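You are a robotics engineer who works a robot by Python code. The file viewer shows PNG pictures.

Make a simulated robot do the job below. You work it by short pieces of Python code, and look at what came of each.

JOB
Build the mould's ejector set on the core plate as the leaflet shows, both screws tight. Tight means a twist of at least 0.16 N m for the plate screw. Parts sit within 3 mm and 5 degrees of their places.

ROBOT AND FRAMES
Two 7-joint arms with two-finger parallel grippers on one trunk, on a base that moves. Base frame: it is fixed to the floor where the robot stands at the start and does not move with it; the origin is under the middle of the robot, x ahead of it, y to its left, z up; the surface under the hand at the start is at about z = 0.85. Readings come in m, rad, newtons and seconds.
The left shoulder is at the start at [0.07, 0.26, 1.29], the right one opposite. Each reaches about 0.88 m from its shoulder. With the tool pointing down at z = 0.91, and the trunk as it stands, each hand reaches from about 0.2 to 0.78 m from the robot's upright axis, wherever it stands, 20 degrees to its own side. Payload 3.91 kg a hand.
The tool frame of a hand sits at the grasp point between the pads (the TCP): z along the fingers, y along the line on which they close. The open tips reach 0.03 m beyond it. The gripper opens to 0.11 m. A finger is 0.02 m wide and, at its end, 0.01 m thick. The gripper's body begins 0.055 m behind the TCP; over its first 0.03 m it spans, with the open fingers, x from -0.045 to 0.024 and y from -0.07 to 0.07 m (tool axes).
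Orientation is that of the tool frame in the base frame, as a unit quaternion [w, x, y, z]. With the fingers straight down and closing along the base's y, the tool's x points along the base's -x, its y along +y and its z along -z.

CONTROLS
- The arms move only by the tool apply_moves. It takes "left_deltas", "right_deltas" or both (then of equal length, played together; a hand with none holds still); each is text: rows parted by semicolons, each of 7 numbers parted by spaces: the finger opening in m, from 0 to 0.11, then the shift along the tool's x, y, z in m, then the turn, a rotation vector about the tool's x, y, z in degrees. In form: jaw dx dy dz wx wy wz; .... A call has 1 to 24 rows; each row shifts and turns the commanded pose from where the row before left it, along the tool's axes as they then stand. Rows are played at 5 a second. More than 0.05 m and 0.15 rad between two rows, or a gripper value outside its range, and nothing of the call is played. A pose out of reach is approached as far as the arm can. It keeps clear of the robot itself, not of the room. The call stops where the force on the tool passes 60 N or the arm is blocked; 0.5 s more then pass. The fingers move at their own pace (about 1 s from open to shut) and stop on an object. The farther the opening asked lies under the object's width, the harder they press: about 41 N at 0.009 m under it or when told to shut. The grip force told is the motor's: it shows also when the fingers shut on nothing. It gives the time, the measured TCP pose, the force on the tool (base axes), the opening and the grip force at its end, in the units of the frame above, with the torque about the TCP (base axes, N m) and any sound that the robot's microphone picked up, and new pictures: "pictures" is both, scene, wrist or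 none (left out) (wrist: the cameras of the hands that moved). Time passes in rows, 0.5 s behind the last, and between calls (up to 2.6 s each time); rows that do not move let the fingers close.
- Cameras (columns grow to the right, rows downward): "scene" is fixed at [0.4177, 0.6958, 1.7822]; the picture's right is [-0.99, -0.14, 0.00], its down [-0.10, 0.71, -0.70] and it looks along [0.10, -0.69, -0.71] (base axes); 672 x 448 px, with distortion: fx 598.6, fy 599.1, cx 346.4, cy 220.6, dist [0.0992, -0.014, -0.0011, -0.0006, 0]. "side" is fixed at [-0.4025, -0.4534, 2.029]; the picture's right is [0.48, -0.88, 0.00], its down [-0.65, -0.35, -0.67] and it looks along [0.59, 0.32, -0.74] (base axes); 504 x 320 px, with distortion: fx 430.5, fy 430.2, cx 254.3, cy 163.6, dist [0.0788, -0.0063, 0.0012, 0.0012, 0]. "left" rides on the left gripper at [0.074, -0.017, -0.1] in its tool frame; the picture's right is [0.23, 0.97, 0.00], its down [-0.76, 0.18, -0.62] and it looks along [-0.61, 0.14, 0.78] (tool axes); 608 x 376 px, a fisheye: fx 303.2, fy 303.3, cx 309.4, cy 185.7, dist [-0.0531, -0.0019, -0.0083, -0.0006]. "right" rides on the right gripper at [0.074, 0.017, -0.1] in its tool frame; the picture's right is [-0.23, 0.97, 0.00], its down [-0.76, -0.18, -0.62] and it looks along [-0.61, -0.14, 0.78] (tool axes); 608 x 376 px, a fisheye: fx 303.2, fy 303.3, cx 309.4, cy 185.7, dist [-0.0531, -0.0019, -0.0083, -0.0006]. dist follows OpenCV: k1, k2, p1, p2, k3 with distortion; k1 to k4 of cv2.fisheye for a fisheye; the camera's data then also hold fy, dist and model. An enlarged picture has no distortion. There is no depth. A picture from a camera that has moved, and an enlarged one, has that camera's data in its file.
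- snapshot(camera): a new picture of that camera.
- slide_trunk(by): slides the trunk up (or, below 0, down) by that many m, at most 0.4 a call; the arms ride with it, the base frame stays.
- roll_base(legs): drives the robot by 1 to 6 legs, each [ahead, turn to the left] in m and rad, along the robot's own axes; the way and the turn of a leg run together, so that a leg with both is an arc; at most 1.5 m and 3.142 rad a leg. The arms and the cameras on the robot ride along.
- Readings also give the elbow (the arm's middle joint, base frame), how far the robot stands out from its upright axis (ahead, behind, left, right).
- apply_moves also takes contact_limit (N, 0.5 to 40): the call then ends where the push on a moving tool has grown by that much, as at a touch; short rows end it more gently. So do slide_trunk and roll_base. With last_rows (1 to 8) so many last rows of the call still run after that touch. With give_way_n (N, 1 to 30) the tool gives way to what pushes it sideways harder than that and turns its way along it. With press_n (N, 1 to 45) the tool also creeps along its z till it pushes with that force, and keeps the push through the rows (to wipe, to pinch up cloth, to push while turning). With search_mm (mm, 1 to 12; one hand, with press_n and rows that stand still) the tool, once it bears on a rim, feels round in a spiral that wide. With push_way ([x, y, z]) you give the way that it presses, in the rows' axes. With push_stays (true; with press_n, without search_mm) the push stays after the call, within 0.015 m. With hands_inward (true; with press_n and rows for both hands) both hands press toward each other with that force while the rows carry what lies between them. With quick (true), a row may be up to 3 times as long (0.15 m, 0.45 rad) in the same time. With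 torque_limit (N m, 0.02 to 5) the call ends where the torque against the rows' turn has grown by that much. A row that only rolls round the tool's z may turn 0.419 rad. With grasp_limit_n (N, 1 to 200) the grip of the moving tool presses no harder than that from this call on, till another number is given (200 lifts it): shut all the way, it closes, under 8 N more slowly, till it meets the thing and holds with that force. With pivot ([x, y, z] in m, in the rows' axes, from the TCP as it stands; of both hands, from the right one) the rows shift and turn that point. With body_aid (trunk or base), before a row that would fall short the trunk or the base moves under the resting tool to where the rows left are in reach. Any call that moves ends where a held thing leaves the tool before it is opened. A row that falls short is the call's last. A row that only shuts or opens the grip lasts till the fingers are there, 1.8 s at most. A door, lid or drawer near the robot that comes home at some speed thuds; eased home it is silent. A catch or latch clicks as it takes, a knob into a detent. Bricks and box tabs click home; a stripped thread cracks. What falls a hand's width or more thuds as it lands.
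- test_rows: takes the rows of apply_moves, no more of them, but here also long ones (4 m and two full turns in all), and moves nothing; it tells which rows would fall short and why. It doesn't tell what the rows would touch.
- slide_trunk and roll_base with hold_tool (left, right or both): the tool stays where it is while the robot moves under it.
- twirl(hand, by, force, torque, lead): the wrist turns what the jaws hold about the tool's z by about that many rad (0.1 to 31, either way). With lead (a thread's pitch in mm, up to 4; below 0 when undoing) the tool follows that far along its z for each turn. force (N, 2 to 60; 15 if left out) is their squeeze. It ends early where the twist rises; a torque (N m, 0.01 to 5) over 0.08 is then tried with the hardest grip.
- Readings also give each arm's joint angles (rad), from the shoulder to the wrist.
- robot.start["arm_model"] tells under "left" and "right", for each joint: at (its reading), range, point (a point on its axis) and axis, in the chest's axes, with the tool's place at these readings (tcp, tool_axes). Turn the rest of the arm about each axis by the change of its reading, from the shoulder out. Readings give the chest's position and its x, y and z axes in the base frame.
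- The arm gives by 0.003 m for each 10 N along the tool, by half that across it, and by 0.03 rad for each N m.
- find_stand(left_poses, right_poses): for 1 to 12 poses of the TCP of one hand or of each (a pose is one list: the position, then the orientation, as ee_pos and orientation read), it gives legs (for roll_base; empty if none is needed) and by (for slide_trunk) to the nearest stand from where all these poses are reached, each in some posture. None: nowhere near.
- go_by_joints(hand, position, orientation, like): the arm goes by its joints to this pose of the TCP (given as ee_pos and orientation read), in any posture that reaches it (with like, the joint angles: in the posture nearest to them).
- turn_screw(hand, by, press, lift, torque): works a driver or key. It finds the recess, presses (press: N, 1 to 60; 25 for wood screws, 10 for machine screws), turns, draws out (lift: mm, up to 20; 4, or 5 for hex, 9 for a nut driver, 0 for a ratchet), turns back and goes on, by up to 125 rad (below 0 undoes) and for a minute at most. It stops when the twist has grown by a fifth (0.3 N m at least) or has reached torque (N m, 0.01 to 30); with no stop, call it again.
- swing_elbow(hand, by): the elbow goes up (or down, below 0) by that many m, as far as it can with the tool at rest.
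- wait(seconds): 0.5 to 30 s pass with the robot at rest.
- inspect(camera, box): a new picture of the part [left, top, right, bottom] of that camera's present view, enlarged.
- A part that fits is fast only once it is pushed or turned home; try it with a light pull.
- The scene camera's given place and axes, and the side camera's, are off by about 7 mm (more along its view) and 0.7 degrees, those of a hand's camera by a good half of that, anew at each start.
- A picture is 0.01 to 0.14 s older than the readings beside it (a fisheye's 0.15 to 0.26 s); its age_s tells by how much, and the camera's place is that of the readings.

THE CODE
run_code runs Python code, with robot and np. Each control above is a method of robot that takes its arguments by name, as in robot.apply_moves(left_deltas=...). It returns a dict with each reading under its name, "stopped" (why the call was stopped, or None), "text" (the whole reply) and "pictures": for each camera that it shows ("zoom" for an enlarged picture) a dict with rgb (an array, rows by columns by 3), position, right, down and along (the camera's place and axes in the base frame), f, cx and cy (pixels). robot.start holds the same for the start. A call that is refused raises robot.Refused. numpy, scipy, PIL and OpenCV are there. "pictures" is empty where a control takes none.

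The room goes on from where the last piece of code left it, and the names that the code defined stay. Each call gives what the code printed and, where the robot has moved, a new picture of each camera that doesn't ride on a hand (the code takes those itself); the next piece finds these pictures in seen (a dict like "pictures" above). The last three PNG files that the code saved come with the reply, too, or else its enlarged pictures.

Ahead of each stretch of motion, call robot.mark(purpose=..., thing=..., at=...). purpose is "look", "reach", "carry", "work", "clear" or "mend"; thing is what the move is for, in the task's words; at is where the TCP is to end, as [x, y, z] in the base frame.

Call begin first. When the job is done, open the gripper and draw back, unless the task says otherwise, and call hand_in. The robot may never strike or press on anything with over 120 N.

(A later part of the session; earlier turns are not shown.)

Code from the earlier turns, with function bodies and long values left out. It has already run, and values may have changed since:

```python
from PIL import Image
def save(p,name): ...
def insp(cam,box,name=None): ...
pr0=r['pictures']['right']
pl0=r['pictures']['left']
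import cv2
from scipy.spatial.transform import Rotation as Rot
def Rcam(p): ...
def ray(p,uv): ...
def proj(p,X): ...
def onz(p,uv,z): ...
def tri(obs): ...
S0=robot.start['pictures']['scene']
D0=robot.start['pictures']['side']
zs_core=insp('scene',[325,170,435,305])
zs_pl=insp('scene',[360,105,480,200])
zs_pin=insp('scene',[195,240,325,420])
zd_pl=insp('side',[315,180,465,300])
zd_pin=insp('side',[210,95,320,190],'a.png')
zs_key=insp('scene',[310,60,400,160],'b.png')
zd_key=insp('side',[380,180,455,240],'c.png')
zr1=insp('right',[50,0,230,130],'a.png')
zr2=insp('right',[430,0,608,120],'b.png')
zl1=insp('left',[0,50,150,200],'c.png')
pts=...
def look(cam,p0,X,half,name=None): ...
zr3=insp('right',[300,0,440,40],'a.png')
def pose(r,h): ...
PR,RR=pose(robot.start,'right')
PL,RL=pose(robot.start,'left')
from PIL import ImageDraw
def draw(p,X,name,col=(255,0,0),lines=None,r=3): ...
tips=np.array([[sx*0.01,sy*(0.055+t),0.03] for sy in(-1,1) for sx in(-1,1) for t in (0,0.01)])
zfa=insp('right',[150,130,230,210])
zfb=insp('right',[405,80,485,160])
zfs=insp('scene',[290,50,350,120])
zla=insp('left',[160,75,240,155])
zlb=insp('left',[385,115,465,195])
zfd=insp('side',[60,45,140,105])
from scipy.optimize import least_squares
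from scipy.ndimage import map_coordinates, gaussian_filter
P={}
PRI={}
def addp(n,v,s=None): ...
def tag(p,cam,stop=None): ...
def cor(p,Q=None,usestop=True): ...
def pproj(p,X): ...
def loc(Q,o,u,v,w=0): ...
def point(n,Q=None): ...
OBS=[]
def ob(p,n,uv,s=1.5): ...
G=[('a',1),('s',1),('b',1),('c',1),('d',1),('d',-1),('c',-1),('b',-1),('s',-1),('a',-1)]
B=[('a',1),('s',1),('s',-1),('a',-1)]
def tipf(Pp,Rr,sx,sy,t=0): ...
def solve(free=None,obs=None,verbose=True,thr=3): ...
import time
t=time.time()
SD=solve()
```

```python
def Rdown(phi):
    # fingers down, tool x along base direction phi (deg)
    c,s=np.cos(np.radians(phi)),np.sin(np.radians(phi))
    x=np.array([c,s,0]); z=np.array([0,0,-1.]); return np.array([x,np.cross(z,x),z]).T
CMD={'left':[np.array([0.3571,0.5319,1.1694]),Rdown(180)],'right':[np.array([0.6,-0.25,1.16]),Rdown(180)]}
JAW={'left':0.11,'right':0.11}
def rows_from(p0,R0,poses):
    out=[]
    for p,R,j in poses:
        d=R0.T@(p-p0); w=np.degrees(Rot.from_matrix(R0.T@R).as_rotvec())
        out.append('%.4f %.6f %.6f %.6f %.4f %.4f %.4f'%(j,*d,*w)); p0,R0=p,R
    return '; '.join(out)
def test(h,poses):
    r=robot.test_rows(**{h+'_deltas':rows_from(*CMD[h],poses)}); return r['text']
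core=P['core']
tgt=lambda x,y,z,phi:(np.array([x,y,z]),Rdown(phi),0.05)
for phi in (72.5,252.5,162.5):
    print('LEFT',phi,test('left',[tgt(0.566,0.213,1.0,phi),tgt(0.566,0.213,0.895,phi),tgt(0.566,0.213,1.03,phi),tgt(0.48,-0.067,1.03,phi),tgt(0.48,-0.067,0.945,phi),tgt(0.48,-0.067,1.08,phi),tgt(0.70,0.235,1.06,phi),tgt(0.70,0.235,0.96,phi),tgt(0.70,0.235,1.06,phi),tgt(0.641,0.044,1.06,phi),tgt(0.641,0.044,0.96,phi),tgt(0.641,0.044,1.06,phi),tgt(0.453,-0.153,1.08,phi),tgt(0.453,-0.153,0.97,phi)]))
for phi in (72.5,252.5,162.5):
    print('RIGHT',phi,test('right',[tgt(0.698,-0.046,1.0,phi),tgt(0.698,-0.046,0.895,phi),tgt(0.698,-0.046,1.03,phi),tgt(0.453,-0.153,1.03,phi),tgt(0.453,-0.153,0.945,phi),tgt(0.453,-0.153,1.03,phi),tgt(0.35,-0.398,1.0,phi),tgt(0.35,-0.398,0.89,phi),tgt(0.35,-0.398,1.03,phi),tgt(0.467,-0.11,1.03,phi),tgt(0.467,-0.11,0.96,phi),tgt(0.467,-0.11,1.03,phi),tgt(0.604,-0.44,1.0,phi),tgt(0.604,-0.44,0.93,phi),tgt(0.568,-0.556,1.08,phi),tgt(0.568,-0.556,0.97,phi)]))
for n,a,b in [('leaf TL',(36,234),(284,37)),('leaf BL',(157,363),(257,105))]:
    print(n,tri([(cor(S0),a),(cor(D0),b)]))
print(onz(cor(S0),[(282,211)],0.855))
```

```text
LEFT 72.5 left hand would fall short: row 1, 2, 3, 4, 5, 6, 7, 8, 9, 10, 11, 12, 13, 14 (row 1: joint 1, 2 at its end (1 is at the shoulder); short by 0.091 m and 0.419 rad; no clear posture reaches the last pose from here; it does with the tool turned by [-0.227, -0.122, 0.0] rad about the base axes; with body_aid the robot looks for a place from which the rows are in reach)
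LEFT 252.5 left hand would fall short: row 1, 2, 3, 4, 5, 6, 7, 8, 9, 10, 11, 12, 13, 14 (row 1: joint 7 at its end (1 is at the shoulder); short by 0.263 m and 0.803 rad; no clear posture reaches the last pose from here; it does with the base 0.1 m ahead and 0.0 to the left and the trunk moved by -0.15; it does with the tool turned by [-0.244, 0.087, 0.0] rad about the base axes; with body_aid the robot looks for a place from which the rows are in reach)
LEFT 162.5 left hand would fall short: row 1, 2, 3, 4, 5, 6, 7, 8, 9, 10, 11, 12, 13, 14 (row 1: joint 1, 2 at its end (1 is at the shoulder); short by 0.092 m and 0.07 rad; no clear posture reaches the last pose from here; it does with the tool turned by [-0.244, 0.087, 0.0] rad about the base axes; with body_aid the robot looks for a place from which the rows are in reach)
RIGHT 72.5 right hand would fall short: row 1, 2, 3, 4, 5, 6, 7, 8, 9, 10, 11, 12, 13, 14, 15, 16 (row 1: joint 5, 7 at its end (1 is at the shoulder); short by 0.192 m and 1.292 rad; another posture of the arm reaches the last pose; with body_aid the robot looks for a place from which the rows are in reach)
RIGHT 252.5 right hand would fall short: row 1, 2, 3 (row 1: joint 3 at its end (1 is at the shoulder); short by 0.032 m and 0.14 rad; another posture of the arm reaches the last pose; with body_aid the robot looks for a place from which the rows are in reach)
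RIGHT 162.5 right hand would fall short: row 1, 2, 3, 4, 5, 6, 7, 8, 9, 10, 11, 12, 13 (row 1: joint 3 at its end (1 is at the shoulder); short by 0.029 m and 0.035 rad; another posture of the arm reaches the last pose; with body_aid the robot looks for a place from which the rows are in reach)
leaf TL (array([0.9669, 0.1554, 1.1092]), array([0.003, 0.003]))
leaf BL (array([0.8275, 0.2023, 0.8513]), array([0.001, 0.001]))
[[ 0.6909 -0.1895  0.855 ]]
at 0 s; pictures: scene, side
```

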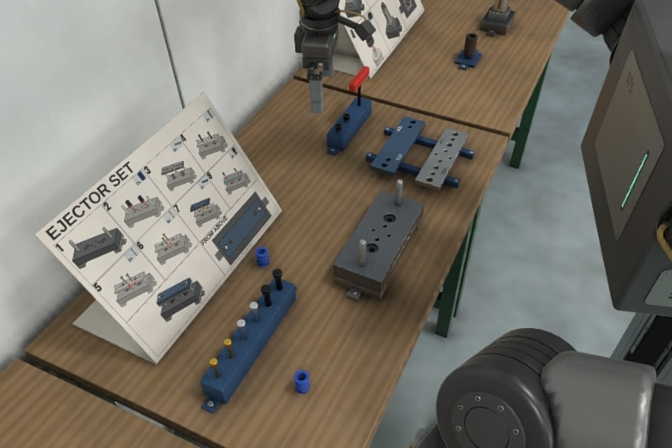

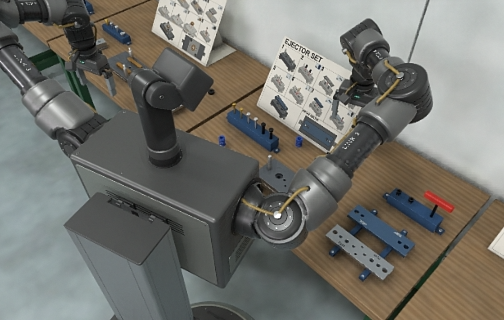

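```python
AM=robot.start['arm_model']
def rodr(a,t):
    K=np.array([[0,-a[2],a[1]],[a[2],0,-a[0]],[-a[1],a[0],0]]); return np.eye(3)+np.sin(t)*K+(1-np.cos(t))*K@K
AX={h:np.array([np.array(a)/np.linalg.norm(a) for a in AM[h]['axis']]) for h in AM}; PT={h:np.array(AM[h]['point']) for h in AM}
def fk(h,q,chest=np.array([0,0,1.29]),full=False):
    m=AM[h]; R=np.eye(3); t=np.zeros(3); axs=[];ps=[]
    for i in range(7):
        axs.append(R@AX[h][i]); ps.append(R@PT[h][i]+t+chest)
        Ri=rodr(AX[h][i],q[i]-m['at'][i]); t=R@(PT[h][i]-Ri@PT[h][i])+t; R=R@Ri
    p=R@np.array(m['tcp'])+t+chest; Rt=R@np.array(m['tool_axes']).T
    if full: return p,Rt,np.array(axs),np.array(ps)
    return p,Rt
def ik(h,p,R,q0,chest=np.array([0,0,1.29]),it=80,center=0.0):
    rg=np.array(AM[h]['range']); q=np.array(q0,float); mid=rg.mean(1); hw=(rg[:,1]-rg[:,0])/2
    for k in range(it):
        pp,RR_,a,ps=fk(h,q,chest,True)
        e=np.r_[p-pp,0.3*cv2.Rodrigues(R@RR_.T)[0].ravel()]
        J=np.r_[np.cross(a,pp-ps).T,0.3*a.T]
        Ji=J.T@np.linalg.inv(J@J.T+1e-4*np.eye(6)); dq=Ji@e
        if center and k<it-10:
            u=(q-mid)/hw; dq+=(np.eye(7)-Ji@J)@(-center*u**7)
        n=np.abs(dq).max()
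        if n>0.3: dq*=0.3/n
        q=np.clip(q+dq,rg[:,0],rg[:,1])
        if not center and np.linalg.norm(e)<1e-5: break
    pp,RR_=fk(h,q,chest); err=np.linalg.norm(p-pp)+0.3*np.linalg.norm(cv2.Rodrigues(R@RR_.T)[0])
    return q,err,np.minimum(q-rg[:,0],rg[:,1]-q).min()
rng=np.random.default_rng(0)
def allik(h,p,R,chest=np.array([0,0,1.29]),n=14):
    rg=np.array(AM[h]['range']); out=[]
    for i in range(n):
        q,e,m=ik(h,p,R,rng.uniform(rg[:,0],rg[:,1])*0.7,chest,60,0.3)
        if e<1e-3 and all(np.abs(q-o[0]).max()>0.4 for o in out): out.append((q,m,fk(h,q,chest,True)[3][3]))
    return out
for h,l in [('left',[(0.566,0.213,0.895),(0.70,0.235,0.96),(0.467,-0.11,1.0)]),('right',[(0.698,-0.046,0.895),(0.467,-0.11,1.0),(0.35,-0.398,0.89),(0.568,-0.556,0.97)])]:
    for X in l:
        for phi in (72.5,162.5,252.5):
            for q,m,e in allik(h,np.array(X),Rdown(phi)): print(h,X,phi,q.round(2),round(m,2),e.round(2))
```

```text
left (0.566, 0.213, 0.895) 72.5 [ 1.5   0.39 -1.95  1.41 -1.16  0.    0.72] 0.3 [0.43 0.38 1.25]
left (0.566, 0.213, 0.895) 162.5 [ 1.48  0.4  -1.9   1.4  -1.2  -0.02  2.27] 0.27 [0.43 0.38 1.25]
left (0.7, 0.235, 0.96) 72.5 [ 1.57  0.01 -2.4   0.46 -1.11  0.72  0.32] 0.17 [0.45 0.24 1.27]
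left (0.7, 0.235, 0.96) 72.5 [ 1.57 -0.09  2.4   0.48  1.1   0.72  2.27] 0.16 [0.45 0.25 1.27]
left (0.7, 0.235, 0.96) 72.5 [ 1.21  0.07 -0.01  0.34 -1.17 -1.54 -0.77] 0.3 [0.43 0.29 1.19]
left (0.7, 0.235, 0.96) 72.5 [ 0.96 -0.03 -0.13  0.88  0.32 -1.85 -2.09] 0.16 [0.4  0.24 1.1 ]
left (0.7, 0.235, 0.96) 72.5 [ 0.95 -0.04  0.07  0.89 -0.28 -1.85 -1.62] 0.16 [0.4  0.25 1.1 ]
left (0.7, 0.235, 0.96) 162.5 [ 1.56  0.01 -2.4   0.45 -1.12  0.72  1.89] 0.17 [0.45 0.24 1.26]
left (0.7, 0.235, 0.96) 162.5 [ 0.94 -0.03 -0.01  0.91 -0.05 -1.85 -0.23] 0.15 [0.39 0.25 1.09]
left (0.7, 0.235, 0.96) 162.5 [ 0.99 -0.03  0.16  0.81 -0.6  -1.84  0.22] 0.17 [0.4  0.25 1.11]
left (0.7, 0.235, 0.96) 162.5 [ 1.21  0.07 -0.01  0.34 -1.17 -1.53  0.8 ] 0.3 [0.43 0.29 1.19]
left (0.7, 0.235, 0.96) 162.5 [ 1.1  -0.09 -0.22  0.57  1.02 -1.75 -1.14] 0.26 [0.42 0.22 1.15]
left (0.7, 0.235, 0.96) 252.5 [ 1.16 -0.13 -0.11  0.43  1.13 -1.63  0.3 ] 0.27 [0.43 0.21 1.17]
left (0.7, 0.235, 0.96) 252.5 [ 0.98 -0.03 -0.19  0.83  0.54 -1.85  0.88] 0.16 [0.4  0.24 1.1 ]
left (0.7, 0.235, 0.96) 252.5 [ 1.56 -0.08  2.39  0.43  1.13  0.72 -0.83] 0.17 [0.45 0.25 1.26]
left (0.7, 0.235, 0.96) 252.5 [ 1.62  0.04 -2.48  0.61 -0.98  0.73 -2.67] 0.09 [0.45 0.26 1.28]
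left (0.7, 0.235, 0.96) 252.5 [ 1.17  0.06  0.08  0.42 -1.14 -1.62  2.32] 0.33 [0.43 0.28 1.17]
left (0.467, -0.11, 1.0) 72.5 [ 1.75 -0.33 -1.95  1.32 -1.19  0.27  1.36] 0.08 [0.42 0.11 1.34]
left (0.467, -0.11, 1.0) 162.5 [ 1.67 -0.31 -1.82  1.28 -1.33  0.17  2.86] 0.09 [0.42 0.12 1.32]
left (0.467, -0.11, 1.0) 252.5 [ 1.75 -0.33 -1.95  1.33 -1.18  0.27 -1.77] 0.07 [0.42 0.11 1.34]
right (0.467, -0.11, 1.0) 72.5 [ 1.79  0.24 -2.    1.92 -1.14  0.08 -1.19] 0.32 [ 0.44 -0.32  1.36]
right (0.467, -0.11, 1.0) 252.5 [ 1.79  0.24 -2.    1.92 -1.15  0.08  1.95] 0.31 [ 0.44 -0.32  1.36]
right (0.35, -0.398, 0.89) 72.5 [ 1.55 -0.19  2.14  2.17  1.09 -0.33 -1.6 ] 0.21 [ 0.45 -0.21  1.26]
right (0.35, -0.398, 0.89) 72.5 [ 1.36  1.14 -1.87  2.17 -1.2  -0.34 -1.86] 0.27 [ 0.25 -0.59  1.24]
right (0.35, -0.398, 0.89) 162.5 [ 1.33  1.14 -1.83  2.16 -1.22 -0.34  2.85] 0.15 [ 0.25 -0.59  1.24]
right (0.35, -0.398, 0.89) 252.5 [ 1.55 -0.19  2.14  2.17  1.09 -0.33  1.55] 0.21 [ 0.45 -0.21  1.26]
right (0.35, -0.398, 0.89) 252.5 [ 1.36  1.14 -1.87  2.17 -1.2  -0.34  1.28] 0.26 [ 0.25 -0.59  1.24]
right (0.568, -0.556, 0.97) 72.5 [ 1.7   0.84 -2.16  1.04 -1.18  0.32 -2.61] 0.28 [ 0.34 -0.53  1.31]
right (0.568, -0.556, 0.97) 72.5 [ 1.66  0.22  2.05  1.04  1.18  0.32 -1.  ] 0.29 [ 0.43 -0.37  1.31]
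right (0.568, -0.556, 0.97) 162.5 [ 1.63  0.86 -1.99  0.99 -1.27  0.23  2.04] 0.19 [ 0.34 -0.53  1.29]
right (0.568, -0.556, 0.97) 162.5 [ 1.61  0.21  1.94  0.99  1.27  0.24 -2.5 ] 0.19 [ 0.43 -0.37  1.29]
right (0.568, -0.556, 0.97) 252.5 [ 1.64  0.86 -2.01  1.   -1.27  0.24  0.47] 0.2 [ 0.34 -0.53  1.3 ]
right (0.568, -0.556, 0.97) 252.5 [1.68 0.23 2.08 1.05 1.14 0.35 2.12] 0.33 [ 0.43 -0.37  1.31]
at 0 s; pictures: none, as the robot has not moved
```

```python
def Rz(t): return rodr(np.array([0,0,1.]),t)
def iks(h,X,R,q0,st):
    x,y,hd,dz=st; A=Rz(-hd)
    return ik(h,A@(np.array(X)-[x,y,0]),A@R,q0,np.array([0,0,1.29+dz]),50,0.3)
LP=[(0.566,0.213,0.895),(0.698,-0.046,0.895),(0.702,0.235,0.96),(0.702,0.235,1.05),(0.641,0.044,0.96),(0.453,-0.153,0.945),(0.453,-0.153,1.07),(0.48,-0.067,1.07)]
RP=[(0.35,-0.398,0.89),(0.455,-0.431,0.89),(0.467,-0.11,1.03),(0.487,-0.045,0.98),(0.487,-0.045,1.06),(0.604,-0.44,0.93),(0.568,-0.556,0.97),(0.568,-0.556,1.06),(0.698,-0.046,0.895)]
for st in [(0,0,0,-0.1),(0,0,0,-0.15),(0,0,-0.305,0),(0,0,-0.305,-0.08),(0,0,-0.305,-0.14),(0,0,-0.2,-0.1)]:
    print(st)
    for h,L,q0,phi in (('left',LP,[1.5,0.39,-1.95,1.41,-1.16,0,0.72],72.5),('right',RP,[1.7,0.5,-2,1.5,-1.14,0.08,1.5],252.5)):
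        o=[iks(h,X,Rdown(phi),q0,st) for X in L]
        print('  ',h,[ (round(m,2) if e<1e-3 else 'X') for q,e,m in o],'q4',[round(q[3],2) for q,e,m in o],'q7',[round(q[6],1) for q,e,m in o])
print(onz(cor(S0),[(507,133),(370,445)],0.85))
```

```text
(0, 0, 0, -0.1)
   left [np.float64(0.28), 'X', np.float64(0.15), 'X', np.float64(0.24), 'X', 'X', np.float64(0.2)] q4 [np.float64(1.56), np.float64(0.36), np.float64(0.58), np.float64(0.62), np.float64(0.85), np.float64(1.23), np.float64(1.25), np.float64(1.47)] q7 [np.float64(0.8), np.float64(1.7), np.float64(0.3), np.float64(0.4), np.float64(0.7), np.float64(1.4), np.float64(1.4), np.float64(1.4)]
   right [np.float64(0.15), np.float64(0.19), np.float64(0.33), np.float64(0.33), np.float64(0.33), np.float64(0.19), np.float64(0.11), np.float64(0.03), 'X'] q4 [np.float64(2.35), np.float64(1.91), np.float64(1.96), np.float64(1.77), np.float64(1.75), np.float64(1.19), np.float64(1.07), np.float64(1.01), np.float64(0.44)] q7 [np.float64(1.5), np.float64(1.1), np.float64(2.0), np.float64(2.0), np.float64(2.0), np.float64(0.8), np.float64(0.5), np.float64(0.4), np.float64(1.6)]
(0, 0, 0, -0.15)
   left [np.float64(0.27), 'X', np.float64(0.04), 'X', np.float64(0.23), 'X', 'X', np.float64(0.2)] q4 [np.float64(1.6), np.float64(0.27), np.float64(0.61), np.float64(0.67), np.float64(0.86), np.float64(1.26), np.float64(1.2), np.float64(1.42)] q7 [np.float64(0.9), np.float64(1.7), np.float64(0.3), np.float64(0.5), np.float64(0.7), np.float64(1.4), np.float64(1.4), np.float64(1.4)]
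   right [np.float64(0.11), np.float64(0.15), np.float64(0.32), np.float64(0.33), np.float64(0.32), np.float64(0.15), np.float64(0.06), np.float64(0.0), 'X'] q4 [np.float64(2.4), np.float64(1.95), np.float64(1.93), np.float64(1.76), np.float64(1.71), np.float64(1.21), np.float64(1.05), np.float64(0.92), np.float64(0.49)] q7 [np.float64(1.5), np.float64(1.2), np.float64(2.0), np.float64(2.0), np.float64(1.9), np.float64(0.8), np.float64(0.5), np.float64(0.4), np.float64(1.5)]
(0, 0, -0.305, 0)
   left [np.float64(0.29), np.float64(0.22), np.float64(0.24), np.float64(0.18), np.float64(0.28), np.float64(0.3), np.float64(0.34), np.float64(0.33)] q4 [np.float64(1.77), np.float64(0.43), np.float64(1.16), np.float64(1.24), np.float64(1.35), np.float64(1.55), np.float64(1.67), np.float64(1.87)] q7 [np.float64(0.9), np.float64(0.7), np.float64(0.5), np.float64(0.5), np.float64(1.0), np.float64(1.6), np.float64(1.7), np.float64(1.7)]
   right [np.float64(0.29), np.float64(0.3), np.float64(0.28), np.float64(0.09), np.float64(0.1), 'X', 'X', 'X', 'X'] q4 [np.float64(1.91), np.float64(1.42), np.float64(1.57), np.float64(1.27), np.float64(1.35), np.float64(0.4), np.float64(0.4), np.float64(0.49), np.float64(0.33)] q7 [np.float64(1.2), np.float64(0.9), np.float64(1.7), np.float64(1.6), np.float64(1.7), np.float64(0.8), np.float64(0.6), np.float64(0.5), np.float64(2.1)]
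(0, 0, -0.305, -0.08)
   left [np.float64(0.23), np.float64(0.23), np.float64(0.18), np.float64(0.12), np.float64(0.25), np.float64(0.33), np.float64(0.35), np.float64(0.34)] q4 [np.float64(1.89), np.float64(0.62), np.float64(1.24), np.float64(1.23), np.float64(1.43), np.float64(1.64), np.float64(1.66), np.float64(1.86)] q7 [np.float64(1.0), np.float64(0.7), np.float64(0.5), np.float64(0.5), np.float64(1.0), np.float64(1.7), np.float64(1.7), np.float64(1.7)]
   right [np.float64(0.27), np.float64(0.27), np.float64(0.29), np.float64(0.1), np.float64(0.1), np.float64(0.07), 'X', 'X', 'X'] q4 [np.float64(2.05), np.float64(1.56), np.float64(1.6), np.float64(1.35), np.float64(1.36), np.float64(0.5), np.float64(0.48), np.float64(0.58), np.float64(0.39)] q7 [np.float64(1.3), np.float64(1.0), np.float64(1.7), np.float64(1.7), np.float64(1.7), np.float64(0.7), np.float64(0.5), np.float64(0.6), np.float64(2.2)]
(0, 0, -0.305, -0.14)
   left [np.float64(0.2), np.float64(0.21), np.float64(0.14), np.float64(0.08), np.float64(0.24), np.float64(0.34), np.float64(0.34), np.float64(0.33)] q4 [np.float64(1.95), np.float64(0.73), np.float64(1.25), np.float64(1.17), np.float64(1.45), np.float64(1.67), np.float64(1.62), np.float64(1.81)] q7 [np.float64(1.0), np.float64(0.8), np.float64(0.5), np.float64(0.5), np.float64(1.0), np.float64(1.7), np.float64(1.7), np.float64(1.6)]
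   right [np.float64(0.25), np.float64(0.25), np.float64(0.29), np.float64(0.1), np.float64(0.1), np.float64(0.03), 'X', 'X', 'X'] q4 [np.float64(2.11), np.float64(1.61), np.float64(1.58), np.float64(1.36), np.float64(1.32), np.float64(0.56), np.float64(0.54), np.float64(0.66), np.float64(0.44)] q7 [np.float64(1.4), np.float64(1.1), np.float64(1.7), np.float64(1.7), np.float64(1.7), np.float64(0.7), np.float64(0.5), np.float64(0.6), np.float64(2.2)]
(0, 0, -0.2, -0.1)
   left [np.float64(0.25), 'X', np.float64(0.18), np.float64(0.13), np.float64(0.25), np.float64(0.22), np.float64(0.23), np.float64(0.34)] q4 [np.float64(1.81), np.float64(0.49), np.float64(1.08), np.float64(1.04), np.float64(1.28), np.float64(1.52), np.float64(1.52), np.float64(1.73)] q7 [np.float64(1.0), np.float64(0.9), np.float64(0.5), np.float64(0.4), np.float64(1.0), np.float64(1.6), np.float64(1.6), np.float64(1.6)]
   right [np.float64(0.23), np.float64(0.25), np.float64(0.34), np.float64(0.23), np.float64(0.24), np.float64(0.19), np.float64(0.14), 'X', 'X'] q4 [np.float64(2.17), np.float64(1.71), np.float64(1.73), np.float64(1.51), np.float64(1.5), np.float64(0.78), np.float64(0.65), np.float64(0.6), np.float64(0.41)] q7 [np.float64(1.4), np.float64(1.1), np.float64(1.8), np.float64(1.8), np.float64(1.8), np.float64(0.6), np.float64(0.4), np.float64(0.3), np.float64(2.2)]
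[[ 0.1935 -0.539   0.85  ]
 [ 0.441   0.2966  0.85  ]]
at 0 s; pictures: none, as the robot has not moved
```

```python
RP=[(0.35,-0.398,0.89),(0.455,-0.431,0.89),(0.467,-0.11,1.03),(0.487,-0.045,0.98),(0.487,-0.045,1.06),(0.604,-0.44,0.93),(0.568,-0.556,0.97),(0.568,-0.556,1.04)]
for ah,tn,dz in [(0.05,-0.25,0),(0.05,-0.25,-0.05),(0.05,-0.305,-0.04),(0.07,-0.305,0),(0.07,-0.305,-0.04),(0.07,-0.25,0),(0.09,-0.305,0)]:
    st=(ah*np.cos(tn/2),ah*np.sin(tn/2),tn,dz); print(ah,tn,dz)
    for h,L,q0,phi in (('left',LP,[1.5,0.39,-1.95,1.41,-1.16,0,0.72],72.5),('right',RP,[1.7,0.5,-2,1.5,-1.14,0.08,1.5],252.5)):
        o=[iks(h,X,Rdown(phi),q0,st) for X in L]
        print('  ',h,[ (float(round(m,2)) if e<1e-3 else 'X') for q,e,m in o],'q4',[float(round(q[3],2)) for q,e,m in o])
p=insp('left',[0,0,300,200],'a.png')
p=insp('scene',[400,100,672,448],'b.png')
p=insp('side',[100,130,400,320],'c.png')
```

```text
0.05 -0.25 0
   left [0.29, 0.26, 0.25, 0.2, 0.29, 0.25, 0.27, 0.36] q4 [1.91, 0.78, 1.39, 1.47, 1.54, 1.65, 1.77, 1.98]
   right [0.27, 0.3, 0.34, 0.18, 0.2, 0.26, 0.23, 0.18] q4 [2.13, 1.72, 1.85, 1.58, 1.65, 0.98, 0.95, 1.03]
0.05 -0.25 -0.05
   left [0.25, 0.26, 0.22, 0.17, 0.28, 0.25, 0.29, 0.36] q4 [2.0, 0.93, 1.45, 1.48, 1.6, 1.72, 1.78, 1.99]
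   right [0.25, 0.27, 0.36, 0.19, 0.21, 0.24, 0.2, 0.15] q4 [2.24, 1.81, 1.87, 1.64, 1.66, 1.07, 1.01, 1.04]
0.05 -0.305 -0.04
   left [0.25, 0.27, 0.21, 0.15, 0.28, 0.31, 0.35, 0.36] q4 [2.04, 1.04, 1.5, 1.54, 1.66, 1.77, 1.84, 2.05]
   right [0.26, 0.28, 0.31, 0.12, 0.14, 0.24, 0.2, 0.16] q4 [2.17, 1.73, 1.81, 1.56, 1.59, 0.93, 0.89, 0.93]
0.07 -0.305 0
   left [0.27, 0.29, 0.24, 0.18, 0.29, 0.29, 0.32, 0.36] q4 [2.04, 1.08, 1.56, 1.64, 1.71, 1.78, 1.9, 2.11]
   right [0.27, 0.3, 0.3, 0.12, 0.14, 0.27, 0.23, 0.2] q4 [2.16, 1.74, 1.86, 1.59, 1.66, 1.03, 1.01, 1.08]
0.07 -0.305 -0.04
   left [0.24, 0.28, 0.21, 0.15, 0.28, 0.3, 0.34, 0.37] q4 [2.11, 1.18, 1.61, 1.65, 1.75, 1.83, 1.9, 2.12]
   right [0.26, 0.28, 0.31, 0.13, 0.15, 0.25, 0.21, 0.17] q4 [2.24, 1.82, 1.88, 1.64, 1.68, 1.1, 1.06, 1.09]
0.07 -0.25 0
   left [0.28, 0.28, 0.25, 0.2, 0.29, 0.23, 0.26, 0.36] q4 [1.99, 0.96, 1.5, 1.58, 1.63, 1.71, 1.83, 2.05]
   right [0.27, 0.3, 0.35, 0.18, 0.2, 0.27, 0.23, 0.19] q4 [2.2, 1.8, 1.93, 1.66, 1.73, 1.13, 1.1, 1.17]
0.09 -0.305 0
   left [0.27, 0.29, 0.24, 0.17, 0.29, 0.28, 0.31, 0.34] q4 [2.11, 1.21, 1.66, 1.74, 1.79, 1.83, 1.96, 2.18]
   right [0.27, 0.3, 0.3, 0.12, 0.14, 0.28, 0.24, 0.2] q4 [2.22, 1.82, 1.94, 1.67, 1.74, 1.17, 1.15, 1.22]
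at 0 s; pictures: a.png, b.png, c.png
```

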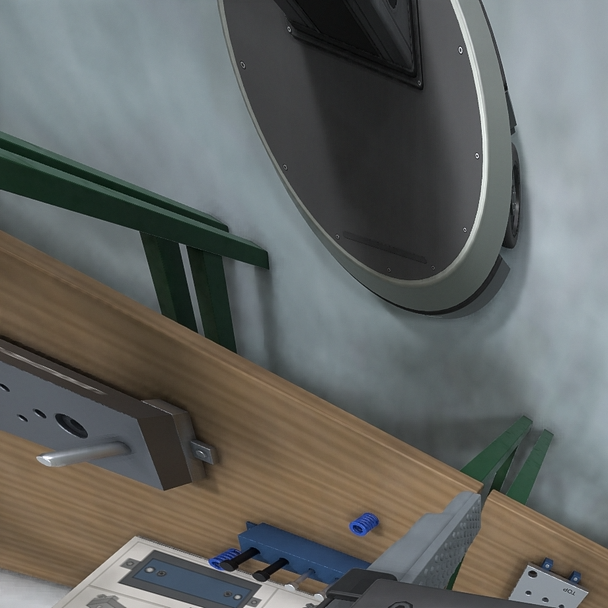

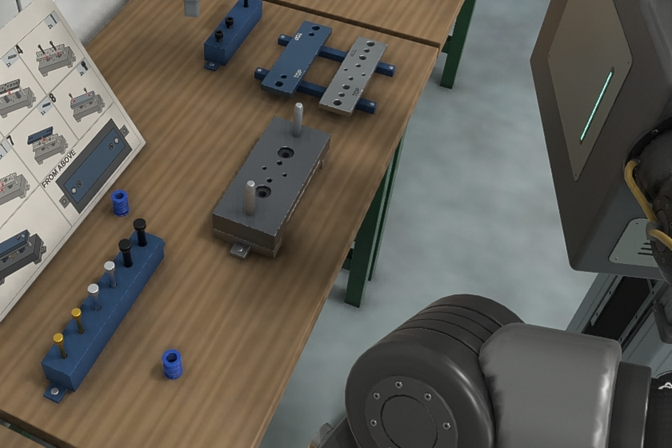

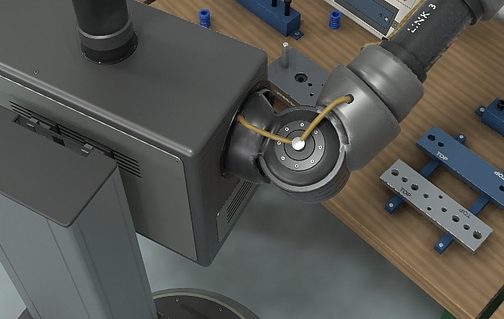

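```python
robot.mark(purpose='reach',thing='spring',at=[0.566,0.213,1.0])
r=robot.roll_base(legs=[[0.06,-0.25]]); print(r['text']); LAST=r
pl1=tag(robot.snapshot(camera='left')['pictures']['left'],'left','l1'); save(pl1,'a.png')
pr1=tag(robot.snapshot(camera='right')['pictures']['right'],'right','r1'); save(pr1,'b.png')
```

```text
time: 1.9
left_ee_pos: [0.5351, 0.4226, 1.1694]
left_orientation: [0.0, 0.124, 0.992, 0.0]
left_force: [0.0, 0.1, -0.4]
left_moment: [0.01, 0.01, -0.01]
left_opening: 0.1098
left_finger_force: 0.0
left_joint angles: [-0.11, 2.173, 0.0, 2.065, -1.154, 0.459, 2.197]
left_elbow: [0.3188, 0.5184, 1.4976]
right_ee_pos: [0.5785, -0.3958, 1.1601]
right_orientation: [-0.001, 0.123, 0.992, 0.0]
right_force: [0.0, 0.8, 0.4]
right_moment: [0.01, 0.01, 0.01]
right_opening: 0.11
right_finger_force: 0.1
right_joint angles: [2.005, 0.408, -1.958, 1.354, -1.461, 0.431, 2.463]
right_elbow: [0.3519, -0.4785, 1.4312]
trunk travel left (down, up): [-0.8, 0.14]
robot x, y, heading: [0.0576, -0.0101, -0.252]
stands out: [0.654, 0.284, 0.654, 0.465]
chest position: [0.0589, -0.006, 1.2898]
chest axes: [[0.9694, -0.2454, 0.0005], [0.2454, 0.9694, -0.0003], [-0.0004, 0.0004, 1.0]]
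at 2 s; pictures: scene, side, a.png, b.png
```

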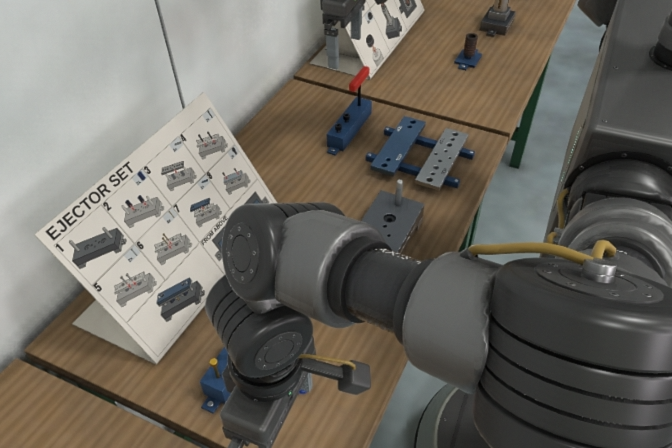

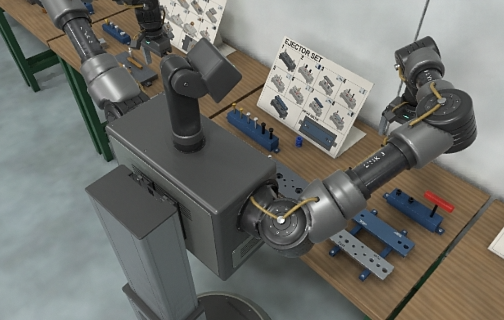

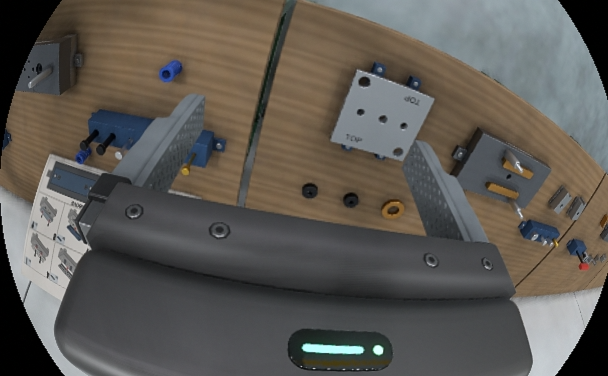

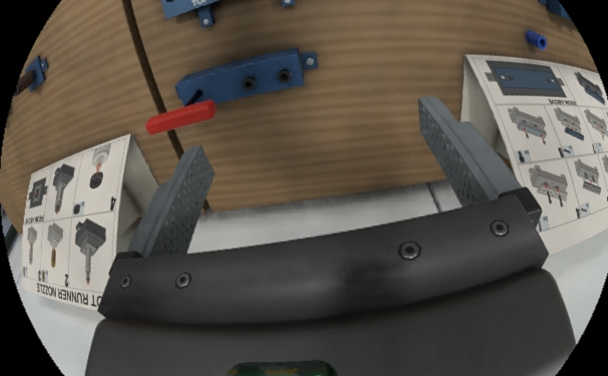

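```python
def zoom(p0,X,half,name=None):
    cam=p0['cam']; uv=proj(cor(p0),X)[0]; H,W=p0['rgb'].shape[:2]
    asp=W/H if cam in('scene','side') else 1
    b=[uv[0]-half*asp,uv[1]-half,uv[0]+half*asp,uv[1]+half]
    b=[int(round(np.clip(b[0],0,W-10))),int(round(np.clip(b[1],0,H-10))),int(round(np.clip(b[2],10,W))),int(round(np.clip(b[3],10,H)))]
    return tag(insp(cam,b,name),cam,p0.get('stop'))
def zbox(p0,b,name=None): return tag(insp(p0['cam'],b,name),p0['cam'],p0.get('stop'))
def circ(X,r,n=48,a0=0,a1=360):
    t=np.radians(np.linspace(a0,a1,n,endpoint=(a1-a0<360))); return np.array(X)+r*np.c_[np.cos(t),np.sin(t),0*t]
def fitc(p,X,r,dxy=0.0015,dr=0.0006,a0=0,a1=360,sig=1.0):
    q=cor(p); im=gaussian_filter(np.sqrt(np.asarray(p['rgb'],float)),(sig,sig,0))
    gy,gx=np.gradient(im,axis=(0,1))
    t=np.radians(np.linspace(a0,a1,60,endpoint=False)); U=np.c_[np.cos(t),np.sin(t),0*t]; T=np.c_[-np.sin(t),np.cos(t),0*t]
    X=np.array(X,float)
    tt=pproj(q,X+r*U+1e-4*T)-pproj(q,X+r*U); tt/=np.linalg.norm(tt,axis=1)[:,None]; nn=np.c_[tt[:,1],-tt[:,0]]
    def sc(C):
        W=(X+np.c_[C[:,0],C[:,1],0*C[:,0]])[:,None,:]+C[:,2,None,None]*U[None]
        uv=pproj(q,W.reshape(-1,3)); s=0
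        N=np.tile(nn,(len(C),1))
        for c in range(3):
            s=s+(map_coordinates(gx[:,:,c],[uv[:,1],uv[:,0]],order=1)*N[:,0]+map_coordinates(gy[:,:,c],[uv[:,1],uv[:,0]],order=1)*N[:,1])**2
        return (s**0.3).reshape(len(C),-1).mean(1)
    best=np.array([0,0,r]); a,b=dxy,dr
    for lev,(n,m) in enumerate([(25,7),(9,5),(9,5)]):
        g=np.linspace(-a,a,n); C=np.array([[best[0]+x,best[1]+y,best[2]+z] for x in g for y in g for z in np.linspace(-b,b,m)])
        s=sc(C); best=C[s.argmax()]; a=a*2/(n-1)*1.2; b=b*2/(m-1)
    return X+[best[0],best[1],0],best[2],s.max()
def over(p,items,name=None,sc=1):
    q=cor(p); im=Image.fromarray(np.asarray(p['rgb']).astype(np.uint8))
    if sc!=1: im=im.resize((im.width*sc,im.height*sc),Image.BICUBIC)
    d=ImageDraw.Draw(im)
    for it in items:
        col=it[2] if len(it)>2 else (255,0,0)
        if it[1]:
            for u,v in (pproj(q,circ(it[0],it[1],24))+0.5)*sc-0.5: d.point((round(u),round(v)),fill=col); d.point((round(u)+1,round(v)),fill=col)
        u,v=(pproj(q,it[0])[0]+0.5)*sc-0.5; d.line([u-3,v,u+3,v],fill=col); d.line([u,v-3,u,v+3],fill=col)
    if name: im.save(name)
    return im
def mont(ims,name,cols=2):
    w=max(i.width for i in ims); h=max(i.height for i in ims); rows=(len(ims)+cols-1)//cols
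    M=Image.new('RGB',(w*cols,h*rows))
    for k,i in enumerate(ims): M.paste(i,((k%cols)*w,(k//cols)*h))
    M.save(name)
def img(p): return Image.fromarray(np.asarray(p['rgb']).astype(np.uint8))
l1a=zoom(pl1,point('spr2'),25); l1b=zoom(pl1,loc(P,'core',0.03,0),35); l1c=zoom(pl1,point('blk2'),35); l1d=zoom(pl1,point('brs2'),25)
mont([over(l1a,[(point('spr2'),0.011)]),over(l1b,[(point(('core',f,s)),0) for f in 'gbcd' for s in(1,-1)]),over(l1c,[(point(n),0.006) for n in('blk1','blk2','sil1','spr1')]),over(l1d,[(point('brs2'),0.005)])],'a.png')
r1a=zoom(pr1,point('scr2'),30); r1b=zoom(pr1,point('keyhole')+[0,0,0.04],45); r1c=zoom(pr1,point('spr1'),22); r1d=zbox(pr1,[130,0,330,10])
mont([over(r1a,[(point(n),0.0065) for n in('scr1','scr2')]),over(r1b,[(point('keyhole'),0)]),over(r1c,[(point('spr1'),0.011)]),over(r1d,[(point(('blue',)+g),0) for g in B]+[(point(('grey',)+g),0) for g in G])],'b.png')
```

```text
at 2 s; pictures: a.png, b.png
```

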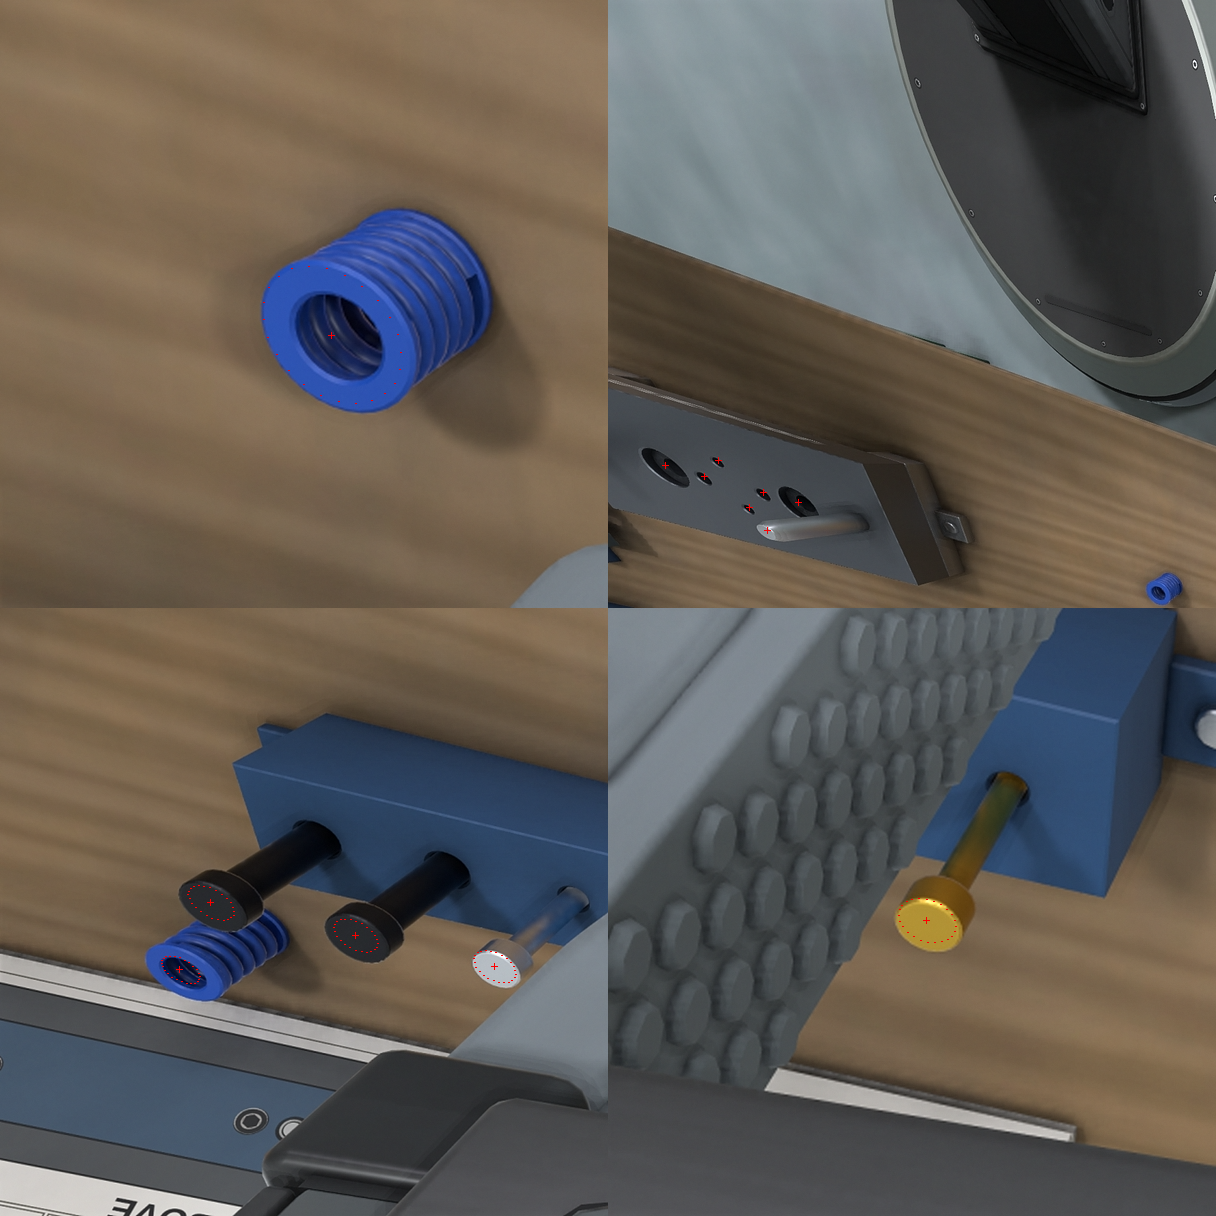

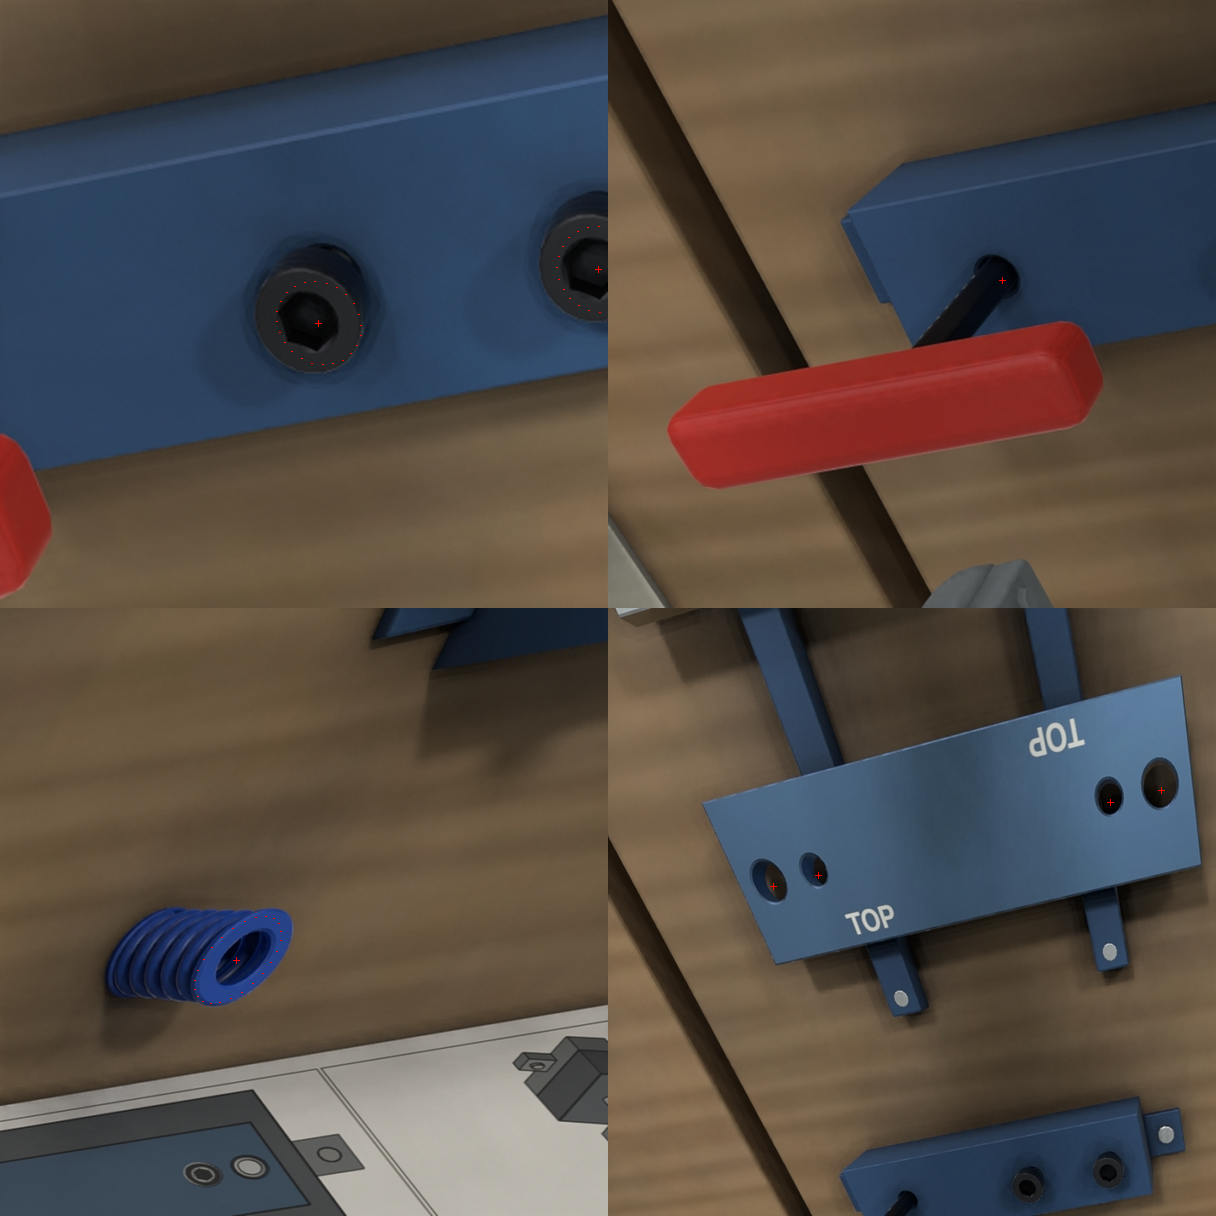

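```python
def autoob(p,n,r,s=1.0,add=True,dz=0,**kw):
    X=point(n)+[0,0,dz]; C,rr,sc=fitc(p,X,r,**kw)
    uv=pproj(cor(p),C-[0,0,dz])[0]
    print(n,'d(mm)',((C-X)*1000)[:2].round(2),'r',round(rr*1000,2),'sc',round(sc,2))
    if add: ob(p,n,uv,s)
    return (C,rr)
K=dict(dxy=0.003,dr=0.001)
a=[autoob(l1a,'spr2',0.012,add=False,**K)]
b=[autoob(l1c,'blk1',0.0085,add=False,**K),autoob(l1c,'blk2',0.0085,add=False,**K),autoob(l1c,'sil1',0.0065,add=False,**K),autoob(l1c,'spr1',0.012,add=False,**K)]
c=[autoob(l1d,'brs2',0.006,add=False,**K)]
d=[autoob(r1a,'scr2',0.008,add=False,**K)]
e=[autoob(r1c,'spr1',0.012,add=False,**K)]
f=[autoob(r1d,('blue',)+g,0.008 if g[0]=='a' else 0.006,add=False,dxy=0.004,dr=0.001) for g in B]
mont([over(l1a,a),over(l1c,b),over(l1d,c),over(r1a,d),over(r1c,e),over(r1d,f)],'a.png',3)
```

```text
spr2 d(mm) [0.33 1.05] r 12.33 sc 1.09
blk1 d(mm) [ 1.08 -0.02] r 8.92 sc 1.14
blk2 d(mm) [0.88 0.03] r 8.92 sc 1.28
sil1 d(mm) [1.02 0.17] r 6.92 sc 1.52
spr1 d(mm) [1.62 0.6 ] r 12.42 sc 1.22
brs2 d(mm) [1.   0.05] r 6.0 sc 1.12
scr2 d(mm) [-1.11 -1.23] r 8.08 sc 0.75
spr1 d(mm) [0.17 1.55] r 12.42 sc 1.09
('blue', 'a', 1) d(mm) [-2.5   0.33] r 7.67 sc 1.7
('blue', 's', 1) d(mm) [-2.5   0.49] r 5.75 sc 1.82
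('blue', 's', -1) d(mm) [-2.73 -0.29] r 5.75 sc 1.53
('blue', 'a', -1) d(mm) [-2.46 -0.06] r 7.42 sc 1.53
at 2 s; pictures: a.png
```

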